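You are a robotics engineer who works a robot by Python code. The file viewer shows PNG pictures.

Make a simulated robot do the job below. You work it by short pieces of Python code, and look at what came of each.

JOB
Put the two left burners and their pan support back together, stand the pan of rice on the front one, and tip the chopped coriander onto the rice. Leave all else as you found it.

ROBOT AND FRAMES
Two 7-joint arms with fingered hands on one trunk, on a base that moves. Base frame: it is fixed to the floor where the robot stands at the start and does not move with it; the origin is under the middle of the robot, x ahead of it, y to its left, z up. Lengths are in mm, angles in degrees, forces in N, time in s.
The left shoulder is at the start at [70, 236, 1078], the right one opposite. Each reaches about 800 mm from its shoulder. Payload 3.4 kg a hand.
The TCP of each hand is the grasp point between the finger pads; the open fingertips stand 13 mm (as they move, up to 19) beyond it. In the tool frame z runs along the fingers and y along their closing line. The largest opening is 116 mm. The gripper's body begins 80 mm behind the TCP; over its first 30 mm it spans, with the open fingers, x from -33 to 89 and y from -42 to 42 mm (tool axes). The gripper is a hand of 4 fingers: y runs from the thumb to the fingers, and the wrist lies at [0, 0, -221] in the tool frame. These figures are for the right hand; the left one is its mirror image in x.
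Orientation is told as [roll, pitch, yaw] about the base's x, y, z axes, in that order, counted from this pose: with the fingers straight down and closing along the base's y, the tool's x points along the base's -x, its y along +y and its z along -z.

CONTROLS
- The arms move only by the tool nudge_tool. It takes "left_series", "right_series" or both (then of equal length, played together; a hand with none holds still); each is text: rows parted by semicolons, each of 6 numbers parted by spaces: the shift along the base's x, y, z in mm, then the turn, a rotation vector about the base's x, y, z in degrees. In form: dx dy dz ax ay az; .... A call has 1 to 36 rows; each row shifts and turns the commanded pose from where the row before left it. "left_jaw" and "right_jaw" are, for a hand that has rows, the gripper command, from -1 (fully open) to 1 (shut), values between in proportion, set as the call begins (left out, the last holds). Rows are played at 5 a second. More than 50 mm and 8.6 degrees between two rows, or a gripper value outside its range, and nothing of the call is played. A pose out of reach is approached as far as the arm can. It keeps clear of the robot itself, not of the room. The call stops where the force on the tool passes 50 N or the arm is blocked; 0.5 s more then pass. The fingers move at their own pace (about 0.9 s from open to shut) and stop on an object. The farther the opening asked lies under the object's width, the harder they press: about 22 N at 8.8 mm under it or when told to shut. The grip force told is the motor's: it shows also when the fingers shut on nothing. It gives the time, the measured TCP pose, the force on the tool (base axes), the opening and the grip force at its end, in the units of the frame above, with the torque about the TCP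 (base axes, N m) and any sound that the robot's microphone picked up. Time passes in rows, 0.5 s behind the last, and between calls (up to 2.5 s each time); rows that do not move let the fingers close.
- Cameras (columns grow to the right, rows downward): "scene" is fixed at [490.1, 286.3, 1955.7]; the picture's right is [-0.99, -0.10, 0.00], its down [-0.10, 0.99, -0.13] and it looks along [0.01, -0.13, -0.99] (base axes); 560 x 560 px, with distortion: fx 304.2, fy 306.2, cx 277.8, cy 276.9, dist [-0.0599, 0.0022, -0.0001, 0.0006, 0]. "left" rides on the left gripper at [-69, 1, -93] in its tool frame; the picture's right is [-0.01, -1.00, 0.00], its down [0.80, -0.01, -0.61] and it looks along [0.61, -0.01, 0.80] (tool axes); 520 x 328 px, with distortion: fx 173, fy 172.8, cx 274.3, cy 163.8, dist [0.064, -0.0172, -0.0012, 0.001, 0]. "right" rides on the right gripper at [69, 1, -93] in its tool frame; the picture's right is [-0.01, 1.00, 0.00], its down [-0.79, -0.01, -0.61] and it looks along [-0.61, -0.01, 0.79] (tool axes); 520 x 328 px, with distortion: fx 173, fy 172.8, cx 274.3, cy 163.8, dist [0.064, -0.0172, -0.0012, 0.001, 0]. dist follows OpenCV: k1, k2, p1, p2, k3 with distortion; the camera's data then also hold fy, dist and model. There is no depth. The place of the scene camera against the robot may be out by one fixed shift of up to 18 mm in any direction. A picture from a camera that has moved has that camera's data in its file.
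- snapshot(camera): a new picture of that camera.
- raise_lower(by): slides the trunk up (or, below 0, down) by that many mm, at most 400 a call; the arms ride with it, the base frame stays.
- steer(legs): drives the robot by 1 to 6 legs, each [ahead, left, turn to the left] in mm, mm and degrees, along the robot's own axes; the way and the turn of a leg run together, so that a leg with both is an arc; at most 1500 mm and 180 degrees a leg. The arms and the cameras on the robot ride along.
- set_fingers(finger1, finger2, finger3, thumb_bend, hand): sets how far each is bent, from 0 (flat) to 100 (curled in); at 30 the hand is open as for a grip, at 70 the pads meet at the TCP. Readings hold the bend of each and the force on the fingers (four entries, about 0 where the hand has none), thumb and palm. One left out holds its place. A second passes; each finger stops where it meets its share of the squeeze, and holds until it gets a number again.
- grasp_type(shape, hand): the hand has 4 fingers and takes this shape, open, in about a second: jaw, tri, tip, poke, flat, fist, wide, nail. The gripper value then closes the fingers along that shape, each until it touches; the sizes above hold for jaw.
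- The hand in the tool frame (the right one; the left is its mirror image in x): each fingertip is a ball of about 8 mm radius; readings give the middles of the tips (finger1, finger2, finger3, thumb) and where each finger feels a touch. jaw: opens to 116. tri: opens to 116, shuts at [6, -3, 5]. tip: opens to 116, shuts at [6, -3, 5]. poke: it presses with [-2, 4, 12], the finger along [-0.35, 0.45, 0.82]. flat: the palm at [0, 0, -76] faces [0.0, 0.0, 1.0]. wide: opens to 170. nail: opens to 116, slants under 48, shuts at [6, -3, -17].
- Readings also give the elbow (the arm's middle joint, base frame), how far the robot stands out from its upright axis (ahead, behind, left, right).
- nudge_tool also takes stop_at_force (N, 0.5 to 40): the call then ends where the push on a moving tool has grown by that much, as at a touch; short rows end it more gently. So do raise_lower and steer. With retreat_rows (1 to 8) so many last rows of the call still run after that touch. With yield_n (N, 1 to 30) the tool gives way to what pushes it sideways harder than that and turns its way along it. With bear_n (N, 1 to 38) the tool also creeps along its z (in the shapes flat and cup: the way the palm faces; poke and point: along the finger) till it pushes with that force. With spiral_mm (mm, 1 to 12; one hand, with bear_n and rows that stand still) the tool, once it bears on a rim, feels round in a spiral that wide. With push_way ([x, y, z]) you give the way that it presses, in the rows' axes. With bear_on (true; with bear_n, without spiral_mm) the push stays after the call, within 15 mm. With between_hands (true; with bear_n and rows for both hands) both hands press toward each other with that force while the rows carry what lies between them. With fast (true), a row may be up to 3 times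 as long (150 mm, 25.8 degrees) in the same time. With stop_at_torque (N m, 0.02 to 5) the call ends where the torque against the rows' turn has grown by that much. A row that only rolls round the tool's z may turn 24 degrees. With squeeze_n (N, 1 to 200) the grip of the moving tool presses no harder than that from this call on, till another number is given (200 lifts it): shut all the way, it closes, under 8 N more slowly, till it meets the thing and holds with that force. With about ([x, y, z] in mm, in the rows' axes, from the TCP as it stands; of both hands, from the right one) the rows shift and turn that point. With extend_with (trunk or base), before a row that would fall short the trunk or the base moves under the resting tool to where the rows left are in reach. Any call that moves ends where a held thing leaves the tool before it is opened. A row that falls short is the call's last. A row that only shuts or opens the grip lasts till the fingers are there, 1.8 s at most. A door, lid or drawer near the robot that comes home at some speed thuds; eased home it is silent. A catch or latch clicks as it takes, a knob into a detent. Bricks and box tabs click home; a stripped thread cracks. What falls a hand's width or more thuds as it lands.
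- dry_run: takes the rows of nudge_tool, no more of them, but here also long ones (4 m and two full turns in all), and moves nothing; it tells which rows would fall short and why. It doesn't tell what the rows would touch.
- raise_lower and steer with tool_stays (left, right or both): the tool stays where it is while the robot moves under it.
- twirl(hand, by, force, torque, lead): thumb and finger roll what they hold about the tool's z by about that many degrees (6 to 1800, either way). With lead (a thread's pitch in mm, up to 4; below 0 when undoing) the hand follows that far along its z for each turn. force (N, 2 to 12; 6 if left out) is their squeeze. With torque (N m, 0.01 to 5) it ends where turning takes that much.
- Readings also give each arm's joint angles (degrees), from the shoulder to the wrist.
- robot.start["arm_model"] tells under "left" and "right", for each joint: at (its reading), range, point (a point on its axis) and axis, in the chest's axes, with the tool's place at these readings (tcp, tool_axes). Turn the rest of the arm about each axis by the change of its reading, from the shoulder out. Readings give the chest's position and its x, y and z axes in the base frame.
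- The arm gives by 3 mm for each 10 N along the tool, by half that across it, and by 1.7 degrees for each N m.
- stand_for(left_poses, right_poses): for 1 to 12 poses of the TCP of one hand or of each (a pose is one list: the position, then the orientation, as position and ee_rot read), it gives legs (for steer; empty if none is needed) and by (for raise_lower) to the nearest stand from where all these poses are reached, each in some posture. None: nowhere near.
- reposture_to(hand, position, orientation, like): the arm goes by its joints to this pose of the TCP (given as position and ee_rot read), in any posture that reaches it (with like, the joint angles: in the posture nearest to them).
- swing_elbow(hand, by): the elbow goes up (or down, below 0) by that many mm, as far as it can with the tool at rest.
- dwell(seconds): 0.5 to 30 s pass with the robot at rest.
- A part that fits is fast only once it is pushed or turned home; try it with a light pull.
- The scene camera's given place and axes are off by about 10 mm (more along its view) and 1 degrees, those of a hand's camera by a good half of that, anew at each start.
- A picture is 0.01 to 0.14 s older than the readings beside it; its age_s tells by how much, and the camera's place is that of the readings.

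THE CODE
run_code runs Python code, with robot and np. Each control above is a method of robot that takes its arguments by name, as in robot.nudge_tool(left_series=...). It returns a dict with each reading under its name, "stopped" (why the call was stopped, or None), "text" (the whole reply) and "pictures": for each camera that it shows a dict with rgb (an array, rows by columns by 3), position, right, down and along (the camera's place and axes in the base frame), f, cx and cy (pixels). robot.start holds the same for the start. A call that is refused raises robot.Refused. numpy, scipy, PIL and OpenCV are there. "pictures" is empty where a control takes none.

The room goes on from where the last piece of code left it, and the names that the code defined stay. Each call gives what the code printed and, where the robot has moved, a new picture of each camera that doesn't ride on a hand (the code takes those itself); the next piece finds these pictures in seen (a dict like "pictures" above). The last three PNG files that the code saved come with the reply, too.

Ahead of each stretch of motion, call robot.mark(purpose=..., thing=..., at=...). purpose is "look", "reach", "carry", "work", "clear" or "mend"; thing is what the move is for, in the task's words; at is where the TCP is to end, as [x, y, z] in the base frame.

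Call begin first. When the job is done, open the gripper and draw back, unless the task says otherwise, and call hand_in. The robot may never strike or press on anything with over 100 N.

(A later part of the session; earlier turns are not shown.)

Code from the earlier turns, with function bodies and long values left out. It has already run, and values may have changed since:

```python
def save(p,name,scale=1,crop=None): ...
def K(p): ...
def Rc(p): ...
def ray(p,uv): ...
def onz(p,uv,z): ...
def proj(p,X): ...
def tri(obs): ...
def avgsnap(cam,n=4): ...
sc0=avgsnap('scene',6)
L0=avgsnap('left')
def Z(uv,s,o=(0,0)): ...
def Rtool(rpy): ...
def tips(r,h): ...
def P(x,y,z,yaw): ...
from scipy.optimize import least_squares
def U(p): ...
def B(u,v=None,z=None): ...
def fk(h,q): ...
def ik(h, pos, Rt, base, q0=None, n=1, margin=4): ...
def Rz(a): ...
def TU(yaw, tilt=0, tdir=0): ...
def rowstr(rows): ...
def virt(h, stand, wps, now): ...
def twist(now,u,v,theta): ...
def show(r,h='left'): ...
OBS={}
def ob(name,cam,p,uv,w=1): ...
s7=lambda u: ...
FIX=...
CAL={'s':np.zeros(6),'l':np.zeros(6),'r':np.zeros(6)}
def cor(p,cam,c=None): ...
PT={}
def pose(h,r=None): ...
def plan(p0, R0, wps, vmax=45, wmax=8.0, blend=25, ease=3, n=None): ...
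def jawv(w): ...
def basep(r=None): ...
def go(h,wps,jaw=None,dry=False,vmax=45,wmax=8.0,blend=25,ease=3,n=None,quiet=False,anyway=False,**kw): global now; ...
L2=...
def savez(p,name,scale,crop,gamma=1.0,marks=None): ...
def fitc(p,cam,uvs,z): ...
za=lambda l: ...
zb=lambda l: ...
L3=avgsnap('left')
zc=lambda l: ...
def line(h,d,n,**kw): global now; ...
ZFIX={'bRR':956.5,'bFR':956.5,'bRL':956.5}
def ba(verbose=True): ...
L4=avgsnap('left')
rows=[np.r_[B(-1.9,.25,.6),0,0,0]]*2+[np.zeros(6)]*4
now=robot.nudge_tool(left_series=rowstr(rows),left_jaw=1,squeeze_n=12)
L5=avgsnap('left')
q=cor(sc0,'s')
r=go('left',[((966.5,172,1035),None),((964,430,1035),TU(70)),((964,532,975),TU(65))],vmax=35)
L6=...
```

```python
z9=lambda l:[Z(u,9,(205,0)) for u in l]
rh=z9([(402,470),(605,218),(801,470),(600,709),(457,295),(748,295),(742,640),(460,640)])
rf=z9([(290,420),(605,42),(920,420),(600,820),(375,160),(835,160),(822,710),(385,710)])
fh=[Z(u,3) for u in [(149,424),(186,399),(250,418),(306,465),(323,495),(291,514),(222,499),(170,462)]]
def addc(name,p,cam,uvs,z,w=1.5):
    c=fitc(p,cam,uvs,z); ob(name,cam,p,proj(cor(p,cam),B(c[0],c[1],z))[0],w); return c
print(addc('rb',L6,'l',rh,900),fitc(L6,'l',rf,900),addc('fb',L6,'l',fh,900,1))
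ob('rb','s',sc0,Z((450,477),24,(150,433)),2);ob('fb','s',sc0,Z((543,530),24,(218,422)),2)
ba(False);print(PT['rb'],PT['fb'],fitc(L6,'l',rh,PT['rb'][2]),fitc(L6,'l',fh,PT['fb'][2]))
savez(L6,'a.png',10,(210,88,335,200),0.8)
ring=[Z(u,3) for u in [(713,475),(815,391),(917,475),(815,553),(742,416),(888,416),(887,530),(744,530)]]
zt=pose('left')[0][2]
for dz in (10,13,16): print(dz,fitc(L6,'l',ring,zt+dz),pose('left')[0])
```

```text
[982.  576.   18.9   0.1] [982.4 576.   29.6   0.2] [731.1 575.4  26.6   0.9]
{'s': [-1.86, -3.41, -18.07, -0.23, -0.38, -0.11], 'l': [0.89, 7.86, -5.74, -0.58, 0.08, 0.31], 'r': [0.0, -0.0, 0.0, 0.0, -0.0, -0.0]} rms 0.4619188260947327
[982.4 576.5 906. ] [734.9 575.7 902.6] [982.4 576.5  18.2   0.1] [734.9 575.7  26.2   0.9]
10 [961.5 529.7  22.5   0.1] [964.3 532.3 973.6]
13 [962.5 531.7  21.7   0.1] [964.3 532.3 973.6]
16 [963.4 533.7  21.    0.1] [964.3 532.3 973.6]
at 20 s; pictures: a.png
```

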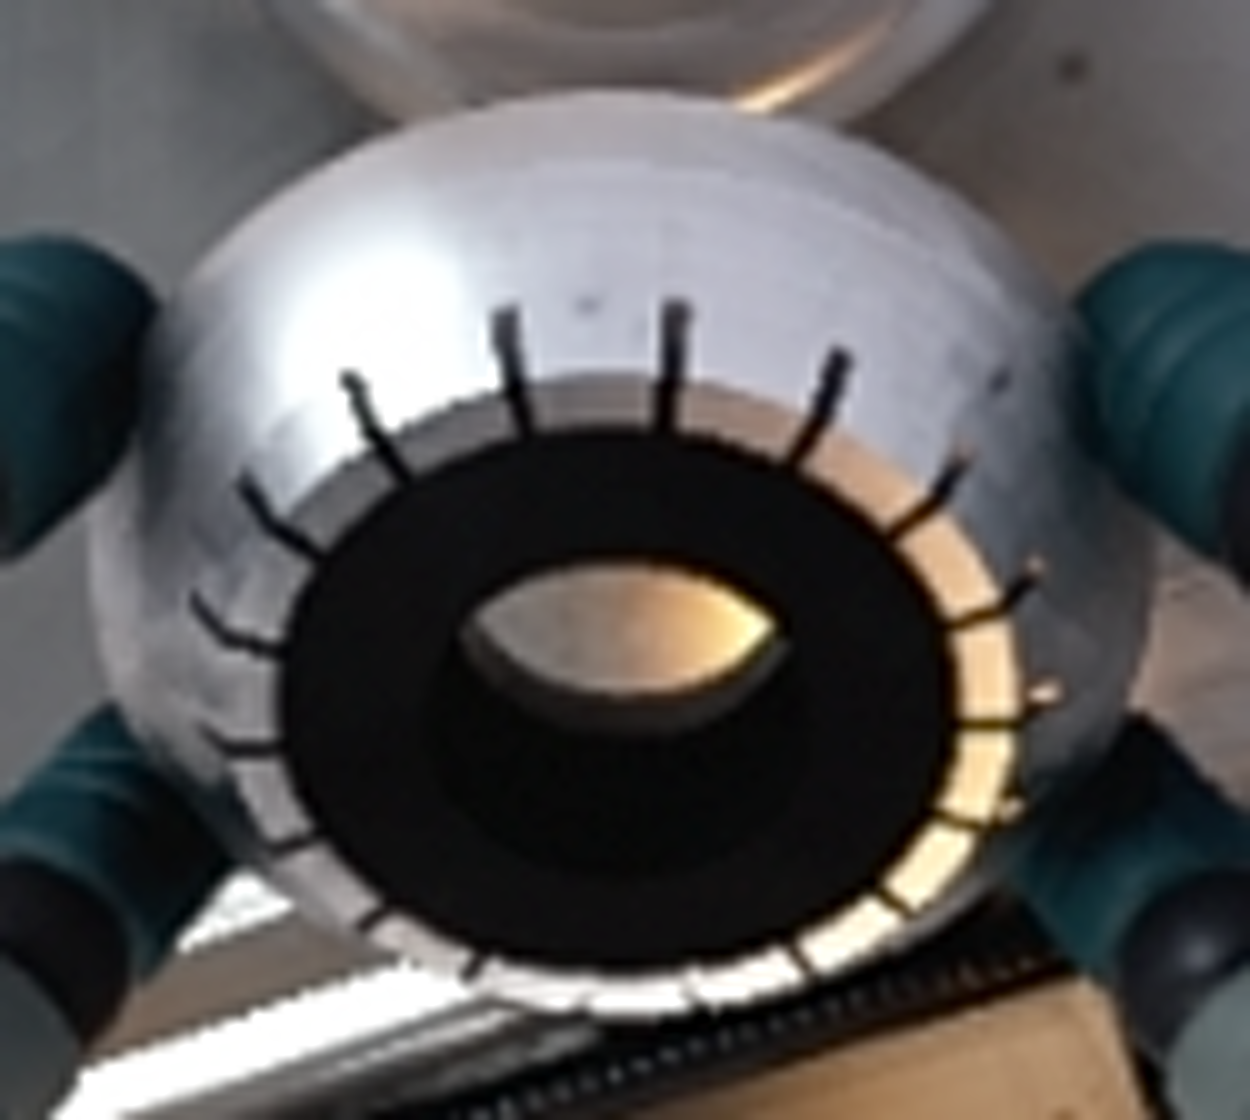

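```python
r=go('left',[((983.8,577.2,950),None),((983.8,577.2,928),None)],vmax=20,ease=2,blend=10)
L7=avgsnap('left');savez(L7,'a.png',7,(180,50,370,220),0.8)
```

```text
stopped: None | t 22.1 | base [207.3 371.2] -68.9 chest z 1230.8
left U [985. 577. 930.] rot [0.2, 0.1, 78.9] F [-0.6 -0.6 -1. ] M [0.02, 0.05, -0.02] open 55.7 grip 12.2 ff [10.3, 10.6, 10.1, 0.0, 10.5, 0.0] q [126.0, 109.1, -115.2, 32.6, -103.6, 85.6, -29.3] elbow [ 682.3  527.5 1183.1]
  > left_touch: [[-16.5, 33.1, 1.1], [16.1, 32.3, 1.4], [17.2, -31.7, 0.6], [-16.9, -31.6, -0.8]]
at 22 s; pictures: scene, a.png
```

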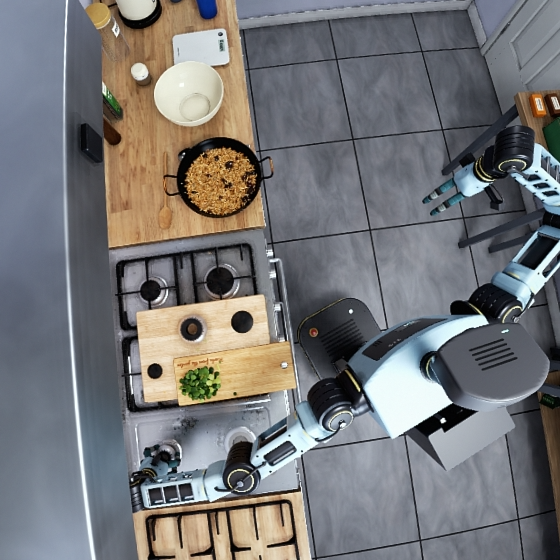

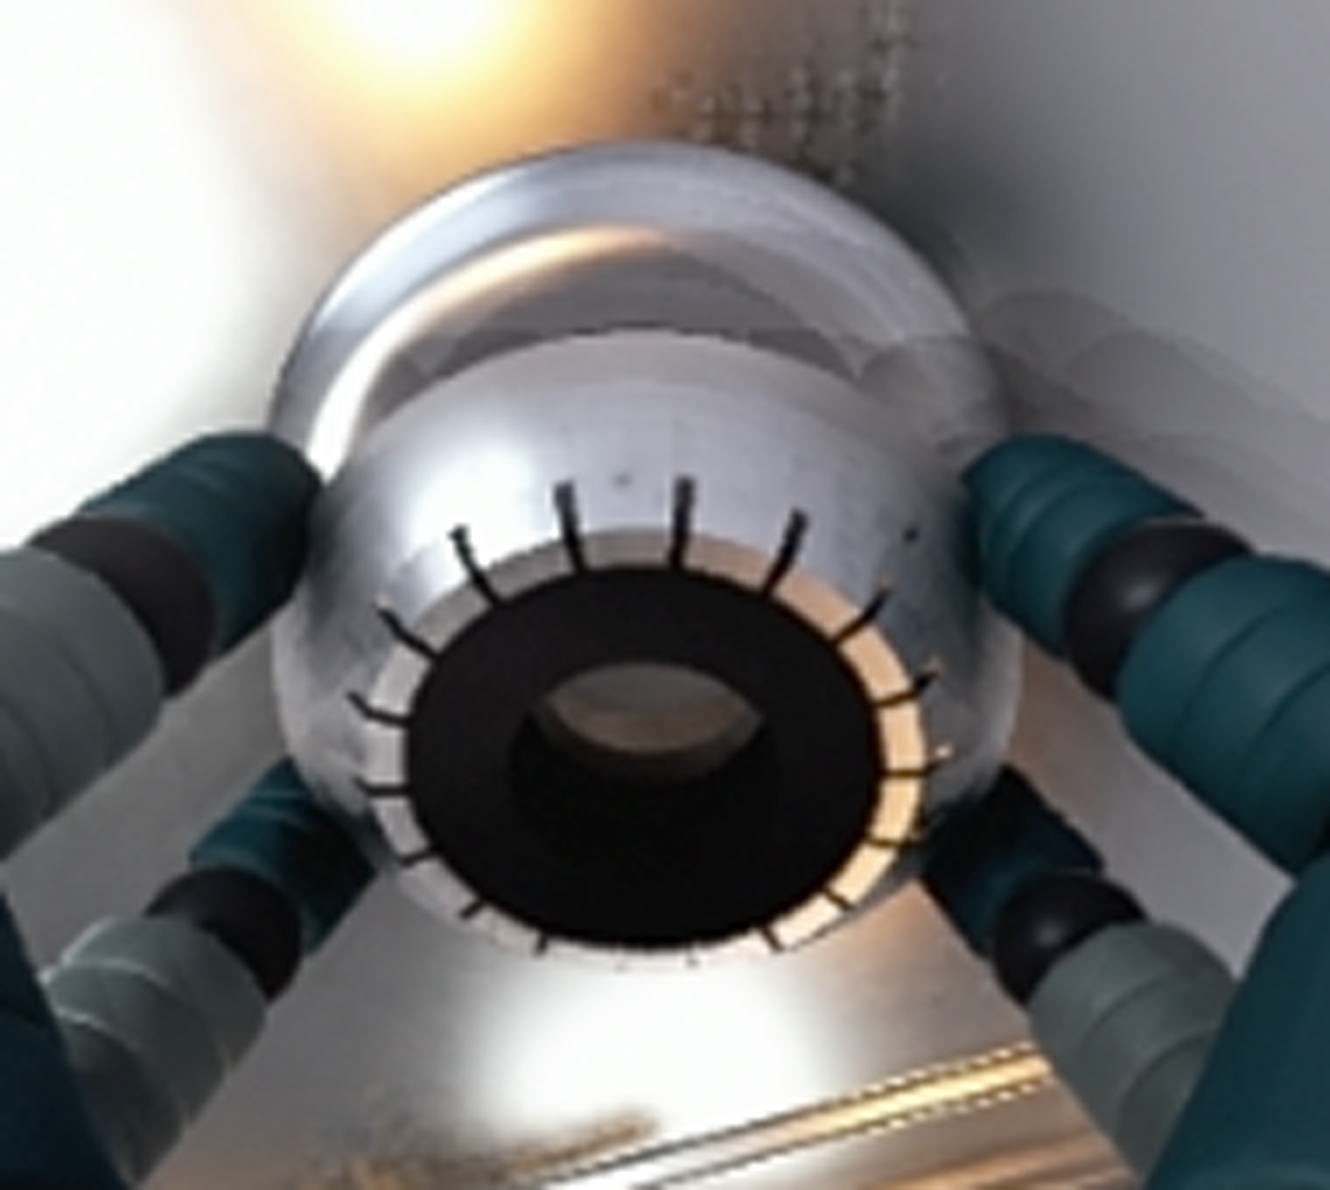

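```python
rows=[np.r_[B(-.5,.1,-4),0,0,0]]*2+[np.r_[0,0,-1.5,0,0,0]]*16
now=robot.nudge_tool(left_series=rowstr(rows),stop_at_force=3);show(now)
L8=avgsnap('left');savez(L8,'a.png',7,(180,50,370,220),0.8)
```

```text
stopped: stopped in row 11 (left hand): the force on the tool changed by as much as was asked; the commanded pose now lies on the row's line, as far along as the tool got | t 24.8 | base [207.2 371.2] -68.9 chest z 1230.8
left U [982.5 578.5 911.6] rot [0.2, 0.1, 78.9] F [-0.4  0.8  2. ] M [-0.04, -0.01, -0.02] open 55.7 grip 11.9 ff [10.7, 11.9, 11.3, 0.0, 11.2, 0.1] q [129.9, 108.6, -122.0, 30.0, -101.4, 83.0, -30.4] elbow [ 686.9  523.2 1179.5]
  > left_touch: [[-16.9, 32.8, 1.2], [15.9, 31.8, 2.5], [16.8, -31.8, 0.8], [-17.3, -32.3, 0.8]]
at 25 s; pictures: scene, a.png
```

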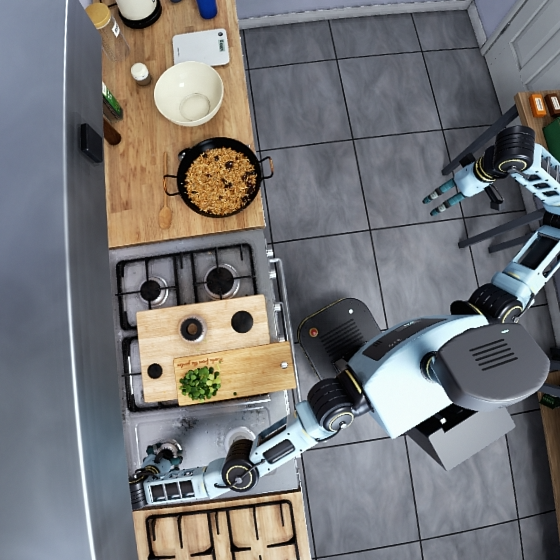

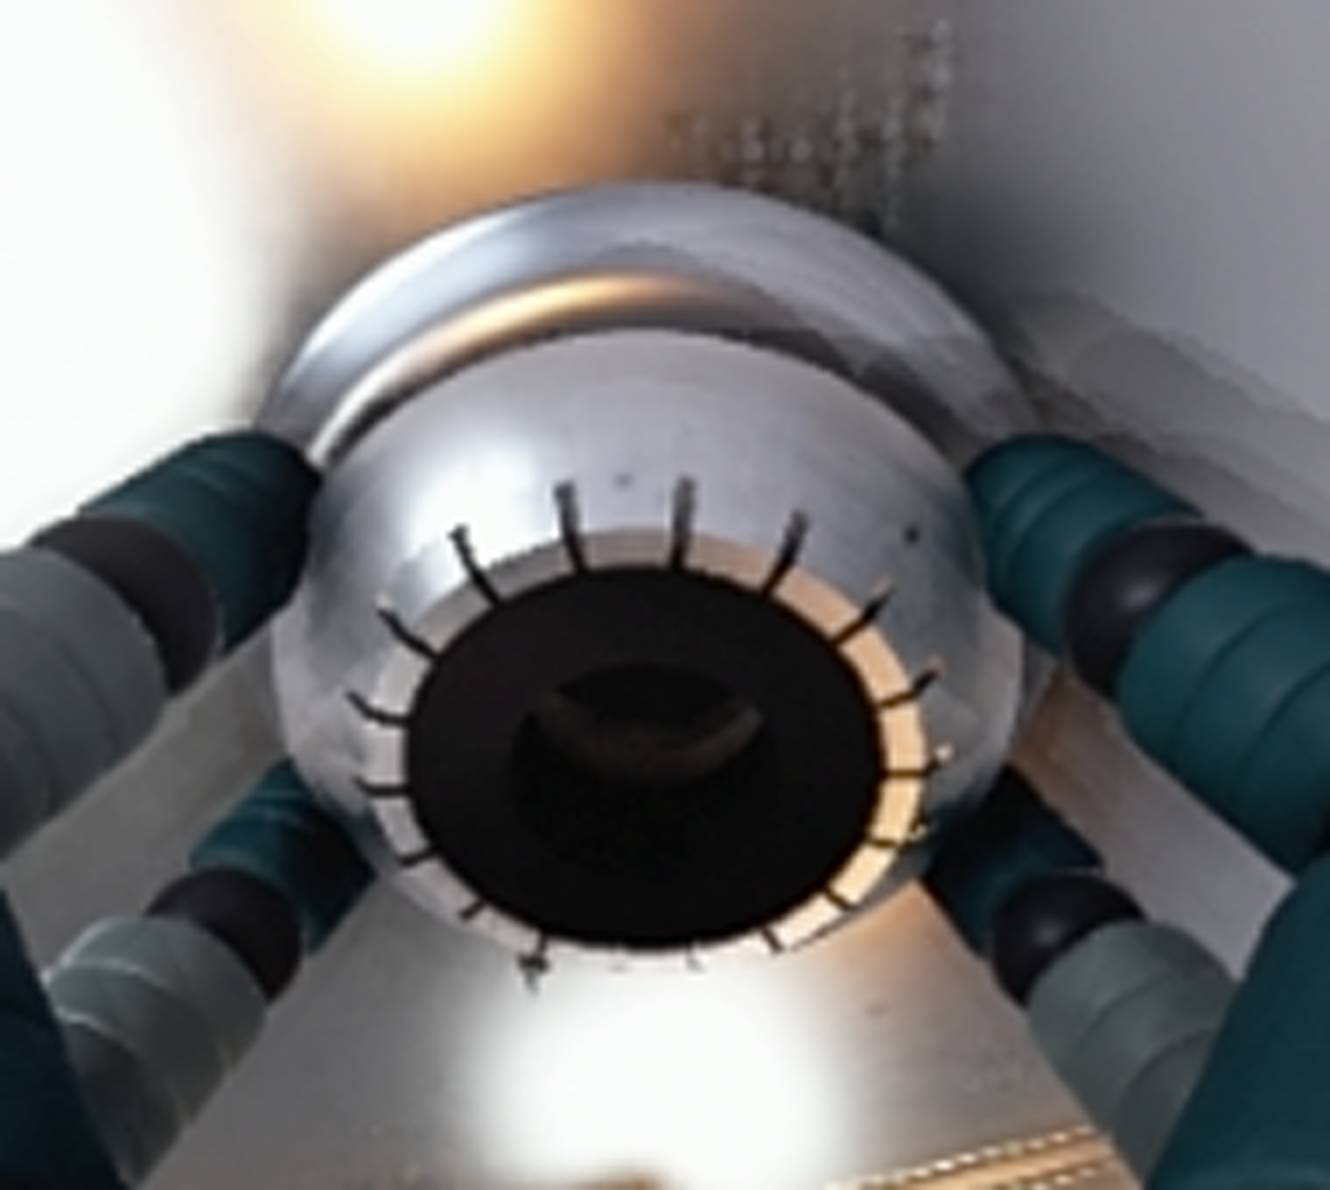

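```python
z7=lambda l:[Z(u,7,(180,50)) for u in l]
b6=z9([(120,370),(150,130),(1088,340),(1060,130),(1030,620),(175,620),(290,810),(905,830)])
b7=z7([(270,420),(340,278),(480,175),(640,140),(800,175),(930,275),(1005,400)])
b8=z7([(258,418),(350,295),(500,208),(660,181),(820,215),(950,300),(1040,420)])
for z in (888,892,896,900): print(z,fitc(L6,'l',b6,z),fitc(L7,'l',b7,z),fitc(L8,'l',b8,z))
ring8=z7([(408,755),(645,565),(882,755),(645,945),(470,625),(820,625),(815,885),(478,885)])
sk8=z7([(270,660),(1024,660),(645,330),(400,405),(890,405),(300,760),(995,760)])
for dz in (11,12,13): print(dz,fitc(L8,'l',ring8,911.6+dz))
for dz in (-2,-1,0): print(dz,fitc(L8,'l',sk8,911.6+dz))
q=cor(L7,'l');q8=cor(L8,'l')
circ=lambda c,r,z,n=60:np.array([B(c[0]+r*np.cos(a),c[1]+r*np.sin(a),z) for a in np.linspace(0,2*np.pi,n)])
savez(L7,'a.png',7,(180,50,370,220),0.7,[(proj(q,circ((982.3,576.3),28.9,903)),(255,0,0)),(proj(q,circ((982.3,576.3),18.5,903)),(0,255,0))])
savez(L8,'b.png',7,(180,50,370,220),0.55,[(proj(q8,circ((982.3,576.3),28.9,903)),(255,0,0)),(proj(q8,circ((982.3,576.3),18.5,903)),(0,255,0))])
```

```text
888 [982.  575.5  47.5   0.4] [980.6 574.   47.8   0.2] [982.2 572.2  48.2   0.1]
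892 [982.2 575.9  46.5   0.4] [981.5 575.8  46.4   0.2] [983.2 574.3  46.7   0.1]
896 [982.4 576.2  45.5   0.4] [982.4 577.6  45.1   0.1] [984.2 576.4  45.1   0.1]
900 [982.6 576.6  44.5   0.4] [983.4 579.5  43.8   0.1] [985.2 578.6  43.6   0.1]
11 [984.3 577.3  21.8   0.1]
12 [984.6 578.   21.6   0.1]
13 [984.9 578.6  21.3   0.1]
-2 [984.  576.4  37.3   0.2]
-1 [984.3 577.1  37.    0.2]
0 [984.6 577.7  36.6   0.2]
at 25 s; pictures: a.png, b.png
```

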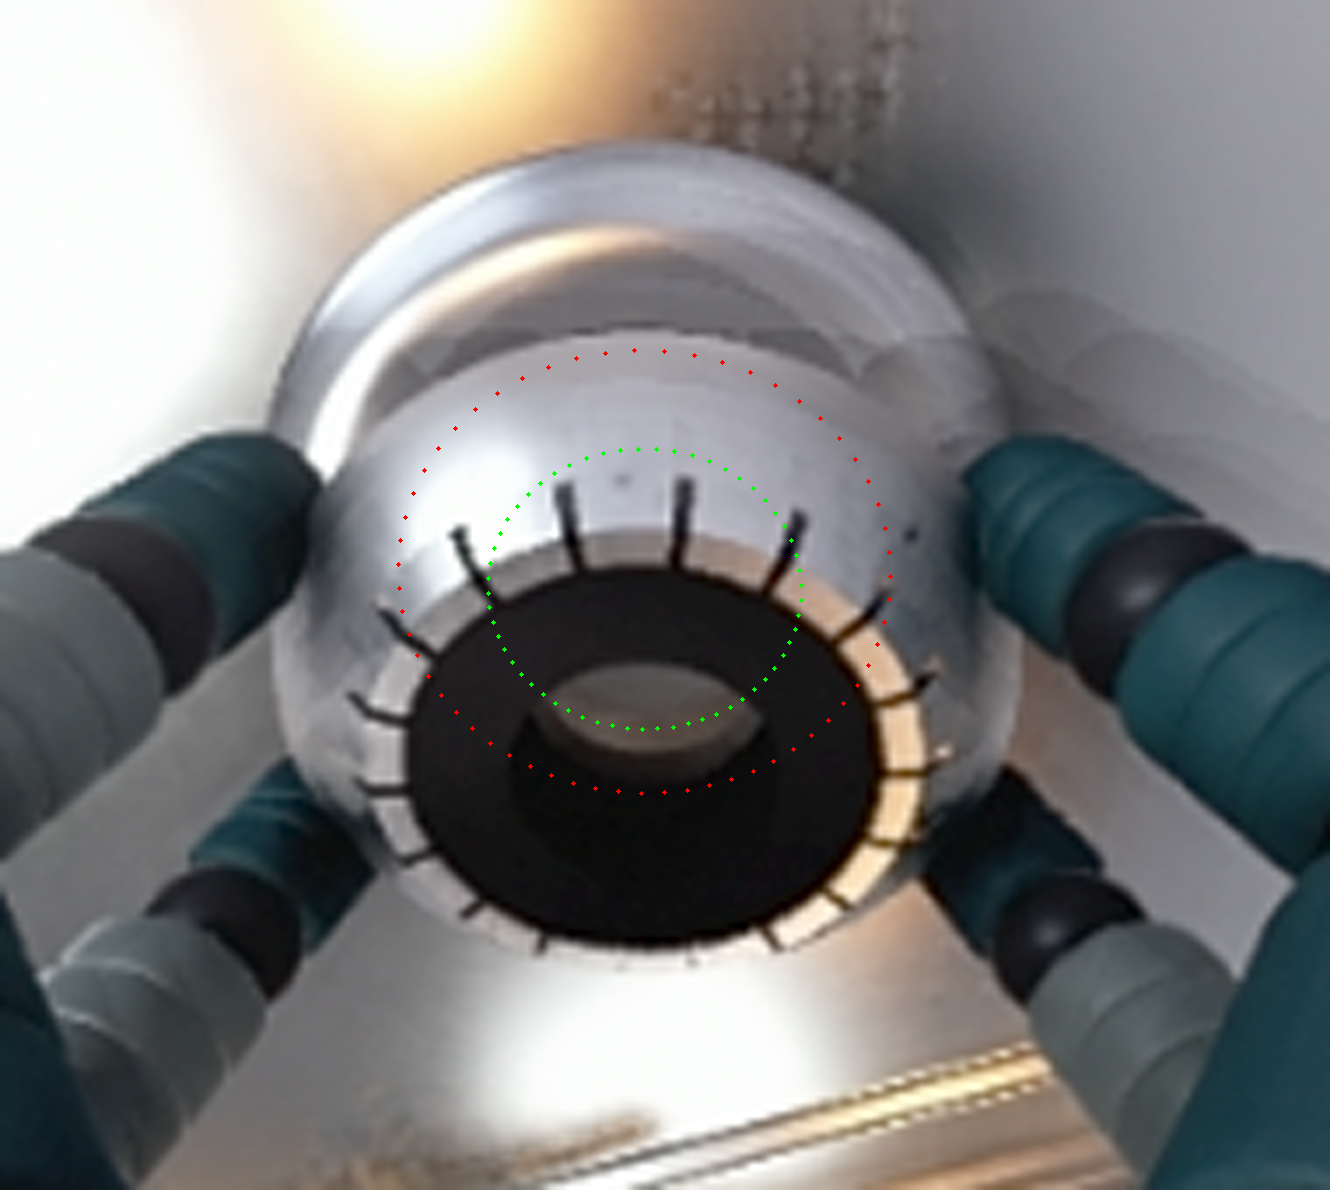

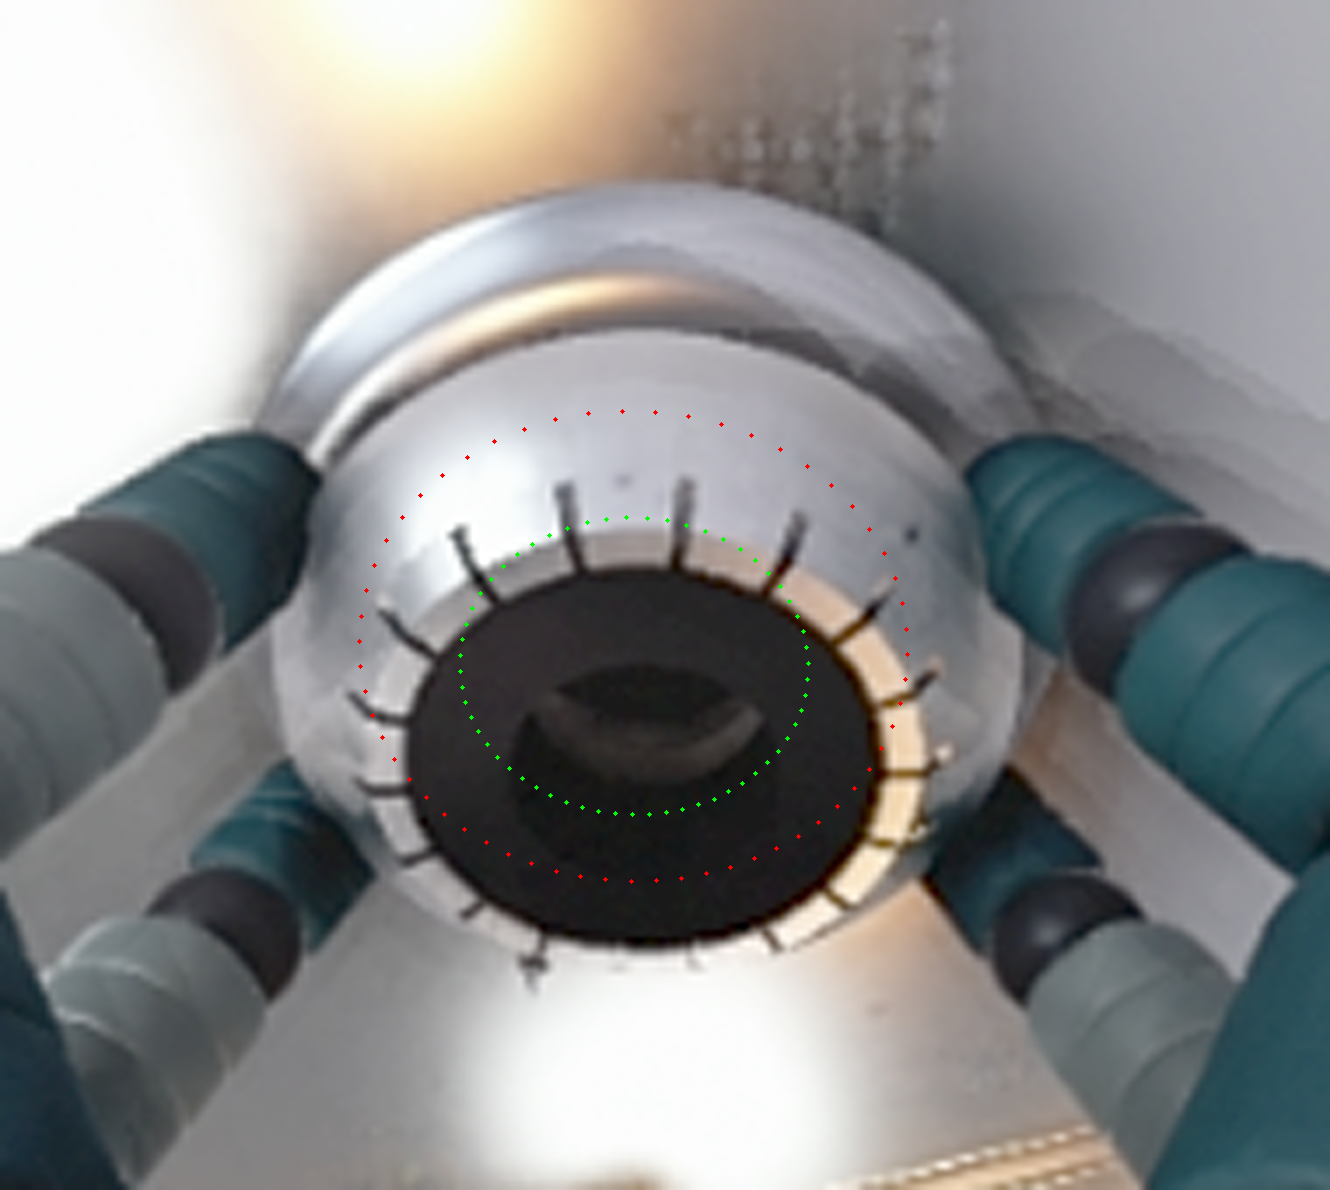

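```python
robot.mark(purpose='clear',thing='small burner crown',at=B(983,577,960).tolist())
now=robot.nudge_tool(left_series=rowstr([np.zeros(6)]*3),left_jaw=jawv(72));show(now)
r=go('left',[((983,578,965),None)],vmax=20,ease=2)
L9=avgsnap('left');savez(L9,'a.png',7,(180,30,370,200),0.8)
```

```text
stopped: None | t 26.2 | base [207.3 371.2] -68.9 chest z 1230.8
left U [985.1 577.7 910. ] rot [0.2, 0.1, 78.9] F [ 0.2 -0.5  0.5] M [0.0, 0.01, -0.01] open 71.3 grip 0.0 ff [0.0, 0.0, 0.0, 0.0, 0.0, 0.1] q [130.4, 108.4, -122.6, 29.4, -101.3, 82.8, -30.6] elbow [ 689.4  520.1 1178.7]
  > left_mean force: [-0.03, -0.01, 0.61]
  > right_mean force: [0.09, 0.3, 0.17]
stopped: None | t 27.7 | base [207.3 371.2] -68.9 chest z 1230.8
left U [980.1 577.5 968.4] rot [0.1, 0.1, 78.9] F [-0.1  0.2 -0.6] M [0.01, -0.01, -0.01] open 71.3 grip 0.0 ff [0.1, 0.0, 0.0, 0.0, 0.1, 0.1] q [116.0, 110.5, -102.4, 38.6, -104.9, 90.6, -26.8] elbow [ 678.4  541.9 1194.2]
at 28 s; pictures: scene, a.png
```

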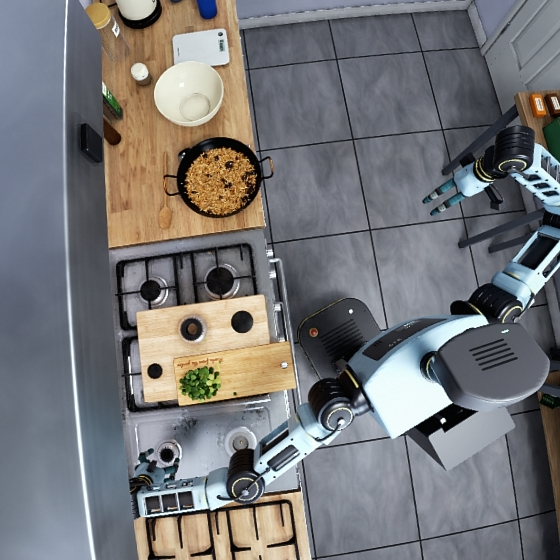

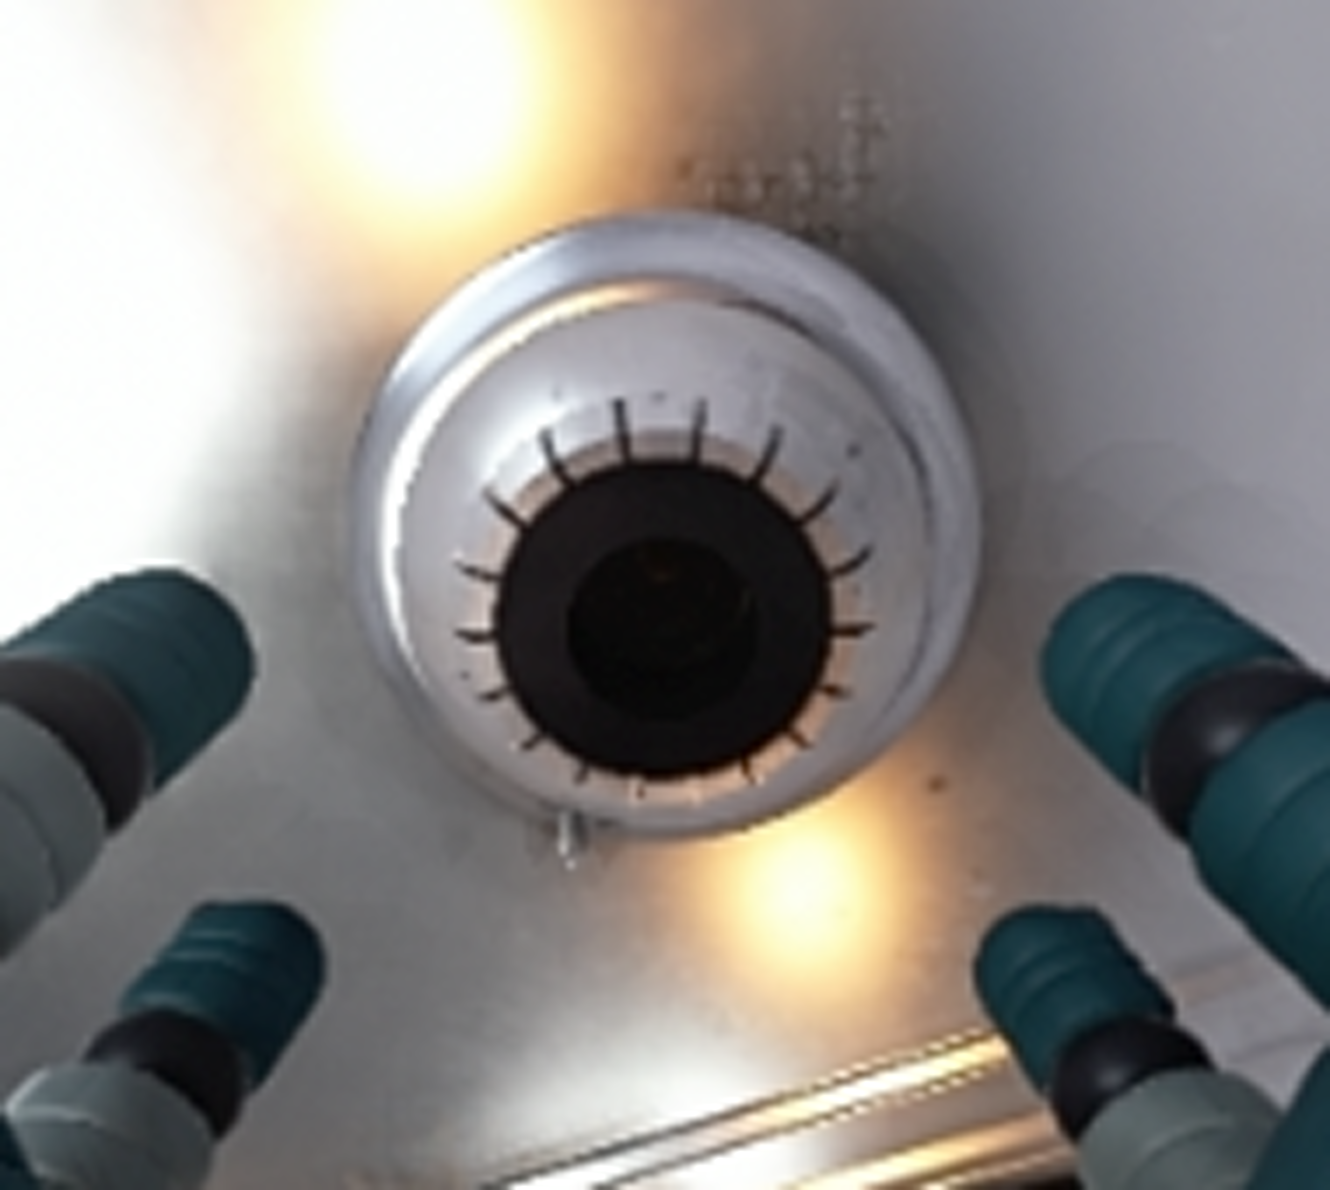

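```python
z7b=lambda l:[Z(u,7,(180,30)) for u in l]
ring9=z7b([(496,620),(665,458),(834,620),(665,780),(545,507),(785,507),(782,735),(548,735)])
b9=z7b([(352,520),(420,335),(540,238),(670,208),(800,238),(920,340),(985,520),(665,842),(880,755)])
for z in (908,912,916,920): print(z,fitc(L9,'l',ring9,z))
print(fitc(L9,'l',b9,895))
sc3=avgsnap('scene')
savez(sc3,'b.png',20,(148,432,190,474),1.0)
robot.mark(purpose='reach',thing='small burner cap',at=B(980,292,969).tolist())
r=go('left',[((982,470,1015),None),((980,293,1010),TU(90))],vmax=40,jaw=jawv(62))
L10=avgsnap('left');savez(L10,'a.png',7,(180,30,370,200),0.7)
```

```text
908 [981.7 572.2  23.5   0.1]
912 [982.5 573.8  22.9   0.1]
916 [983.2 575.4  22.3   0.1]
920 [983.9 577.   21.7   0.1]
[983.2 574.4  45.6   0.3]
stopped: None | t 30.4 | base [207.2 371.2] -68.9 chest z 1235.0
left U [ 981.9  294.9 1009.8] rot [0.0, -0.2, 103.0] F [-0.1  0.2  0.4] M [0.01, -0.02, 0.0] open 60.8 grip 0.1 ff [0.0, 0.0, 0.1, 0.0, 0.0, 0.0] q [110.1, 88.7, -111.5, 56.6, -88.9, 89.1, 36.1] elbow [ 722.1  454.1 1236.2]
at 30 s; pictures: scene, b.png, a.png
```

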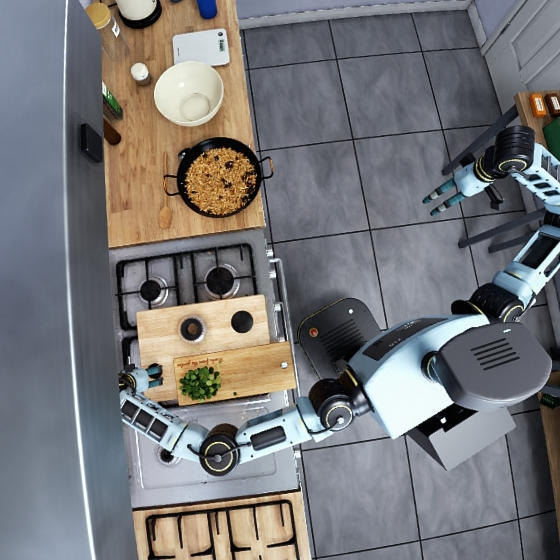

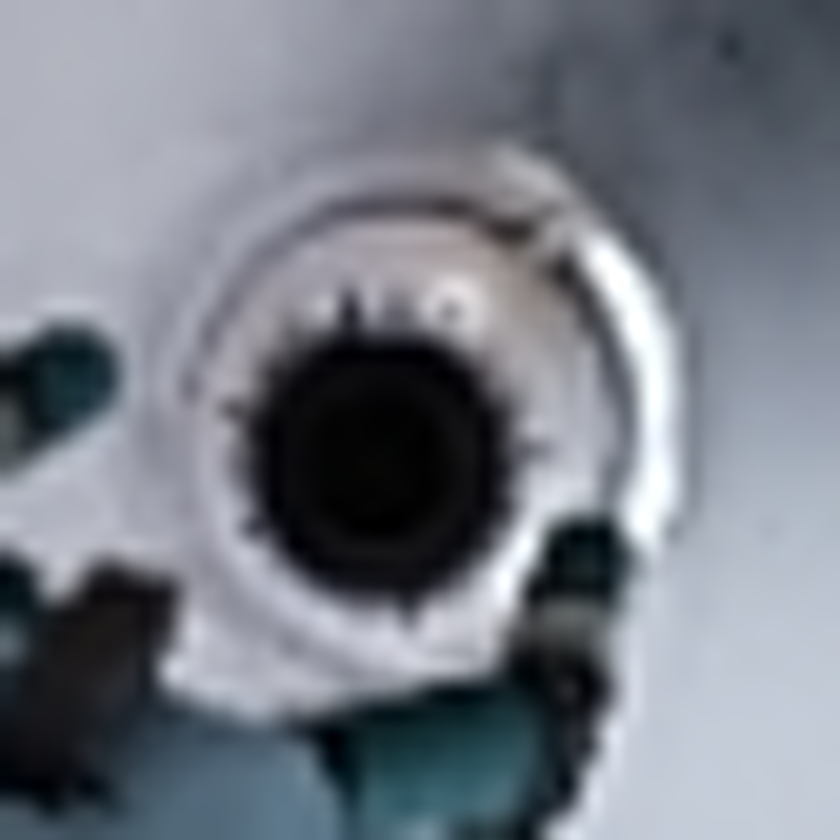

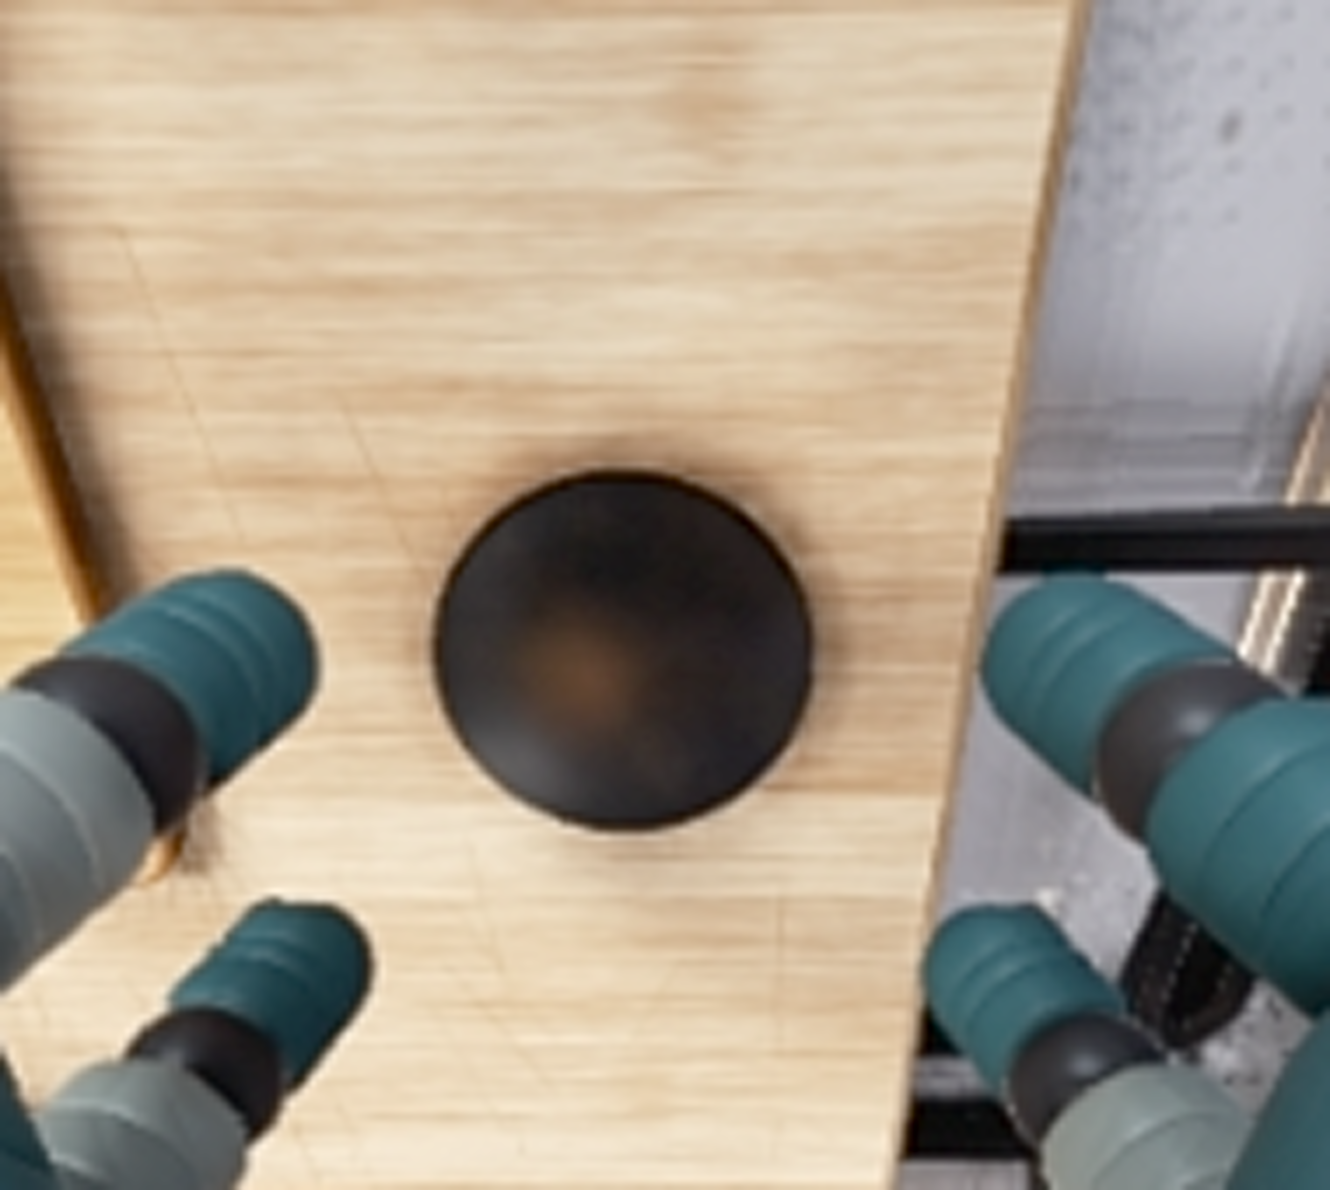

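```python
cp=z7b([(432,650),(622,468),(816,650),(625,831),(487,522),(760,522),(760,778),(490,778)])
for z in (957,960,963,966): print(z,fitc(L10,'l',cp,z))
addc('smallcap',L10,'l',cp,961)
ba(False);print(PT['smallcap'],PT['bigcap'],PT['bigcrown'])
savez(L2,'a.png',14,(0,75,60,155),0.5);savez(L0,'b.png',12,(100,0,190,85),0.5);savez(L10,'c.png',16,(235,88,305,155),0.45)
```

```text
957 [977.4 289.4  26.    0.1]
960 [977.5 290.8  25.4   0.1]
963 [977.6 292.2  24.9   0.1]
966 [977.7 293.6  24.4   0.1]
{'s': [-2.08, -3.19, -17.81, -0.22, -0.37, -0.12], 'l': [0.88, 7.83, -5.71, -0.59, 0.09, 0.29], 'r': [0.0, 0.0, -0.0, -0.0, -0.0, 0.0]} rms 0.4658355732036813
[977.7 291.2 961.1] [673.5 168.9 963.4] [837.3 171.9 979.9]
at 30 s; pictures: a.png, b.png, c.png
```

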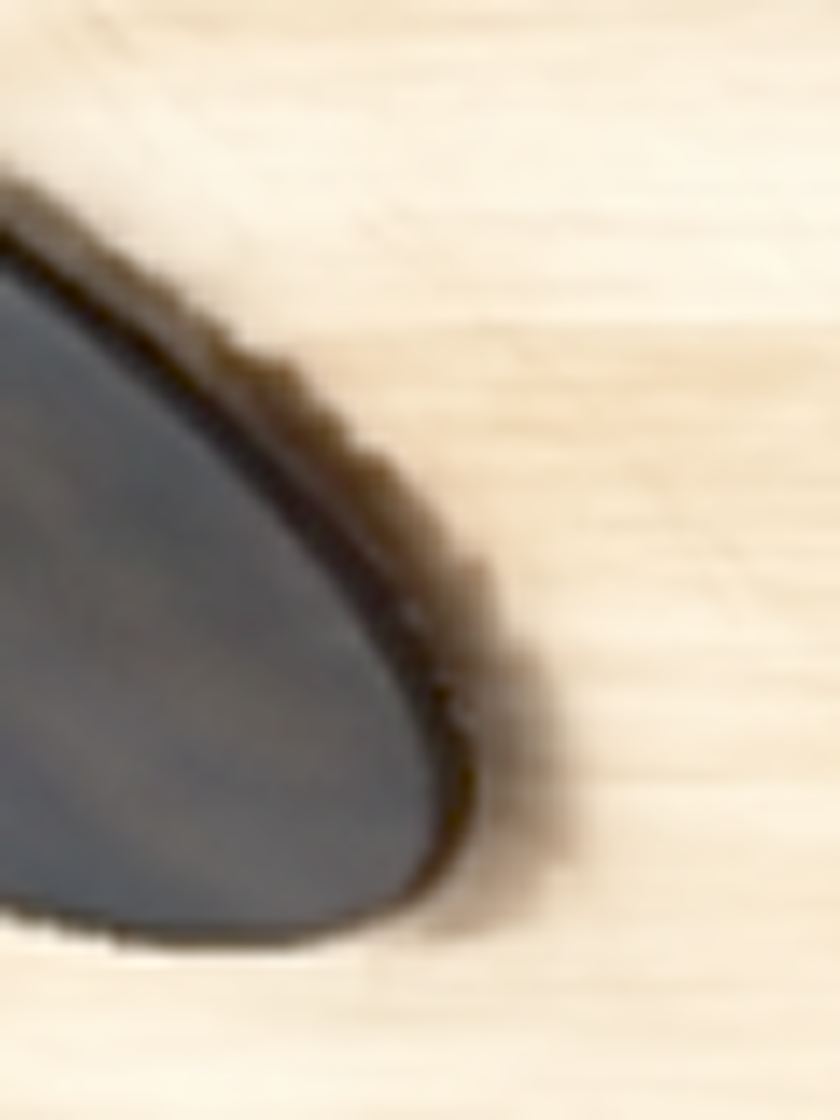

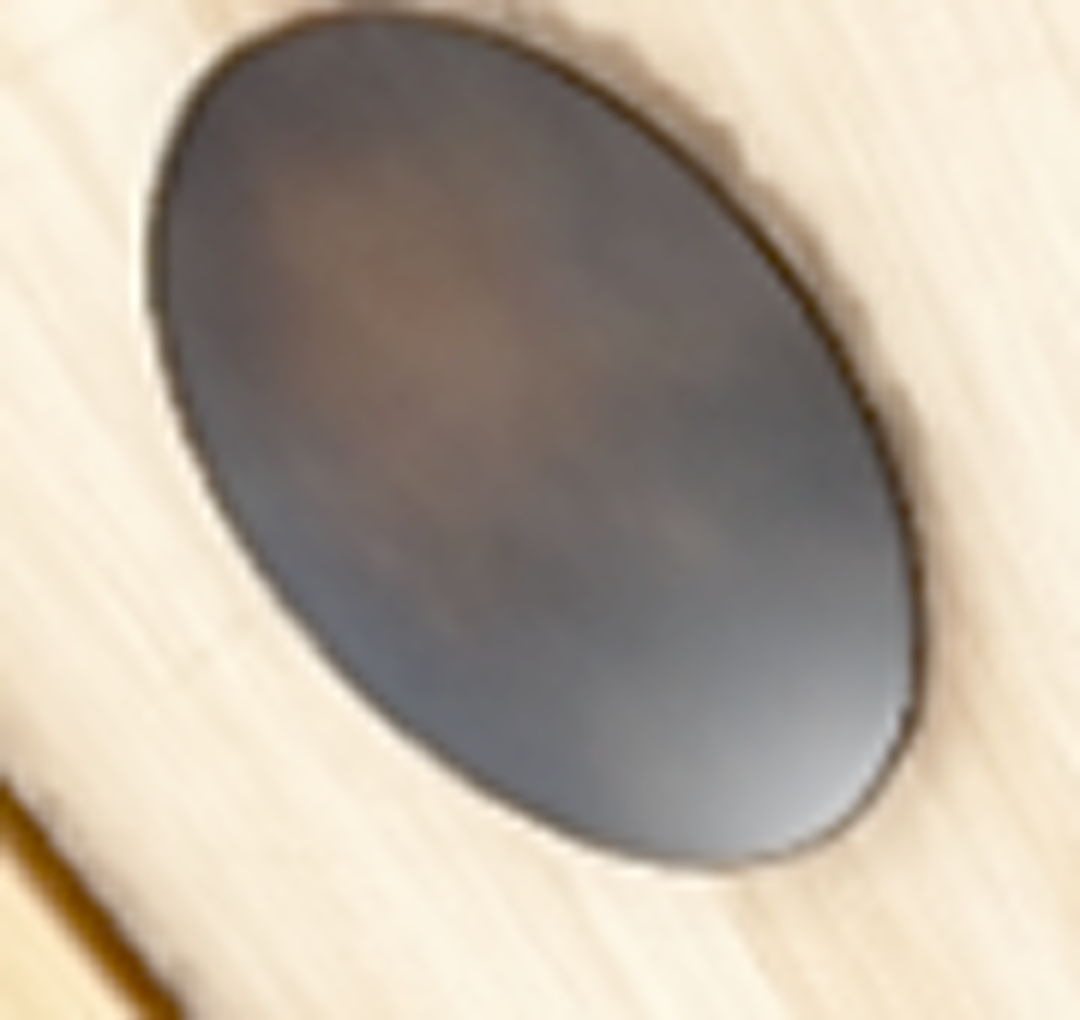

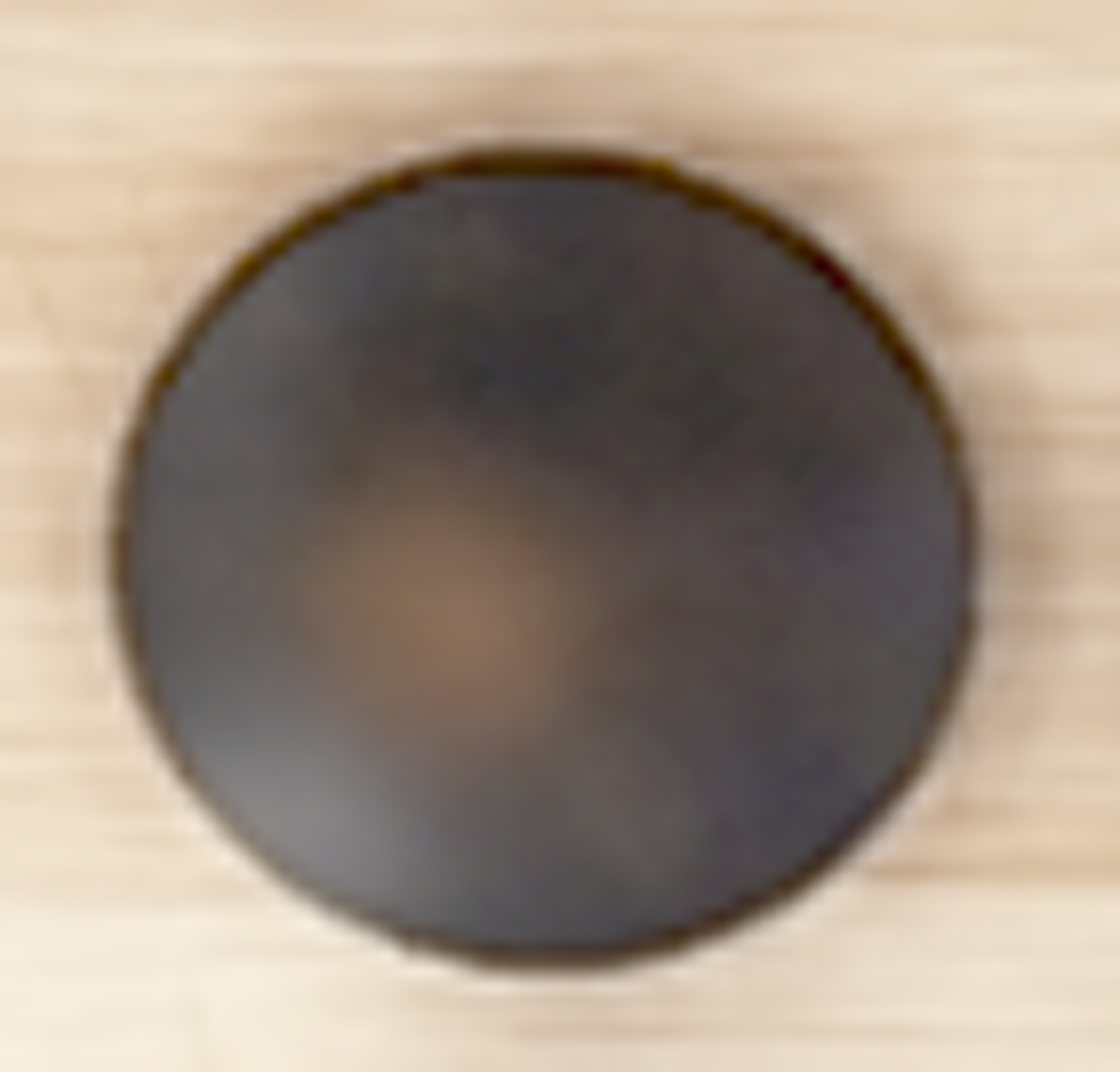

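```python
r=go('left',[((978.3,291.5,975),None)],vmax=14,ease=2,quiet=True)
cur=pose('left')[0];print(cur)
d=(np.array([978.2,291.4])-cur[:2])*.6
rows=[np.r_[B(d[0]/2,d[1]/2,-1.2),0,0,0]]*2+[np.r_[0,0,-1.2,0,0,0]]*8
now=robot.nudge_tool(left_series=rowstr(rows),stop_at_force=2.5);show(now)
L11=avgsnap('left');savez(L11,'a.png',7,(180,50,370,220),0.7)
```

```text
[978.3 291.4 973.9]
stopped: stopped in row 6 (left hand): the force on the tool changed by as much as was asked; the commanded pose now lies on the row's line, as far along as the tool got | t 33.4 | base [207.3 371.2] -68.9 chest z 1235.1
left U [976.8 291.4 969.6] rot [0.0, -0.1, 102.9] F [0.6 0.9 1.4] M [-0.02, 0.06, 0.02] open 60.8 grip 0.0 ff [0.1, 0.9, 0.6, 0.0, 0.0, 0.0] q [104.4, 88.1, -114.4, 57.0, -84.2, 81.9, 36.6] elbow [ 719.8  453.  1235.6]
  > left_touch: [-, [18.8, 42.2, 13.5], [19.9, -42.6, 13.3], -]
at 33 s; pictures: scene, a.png
```

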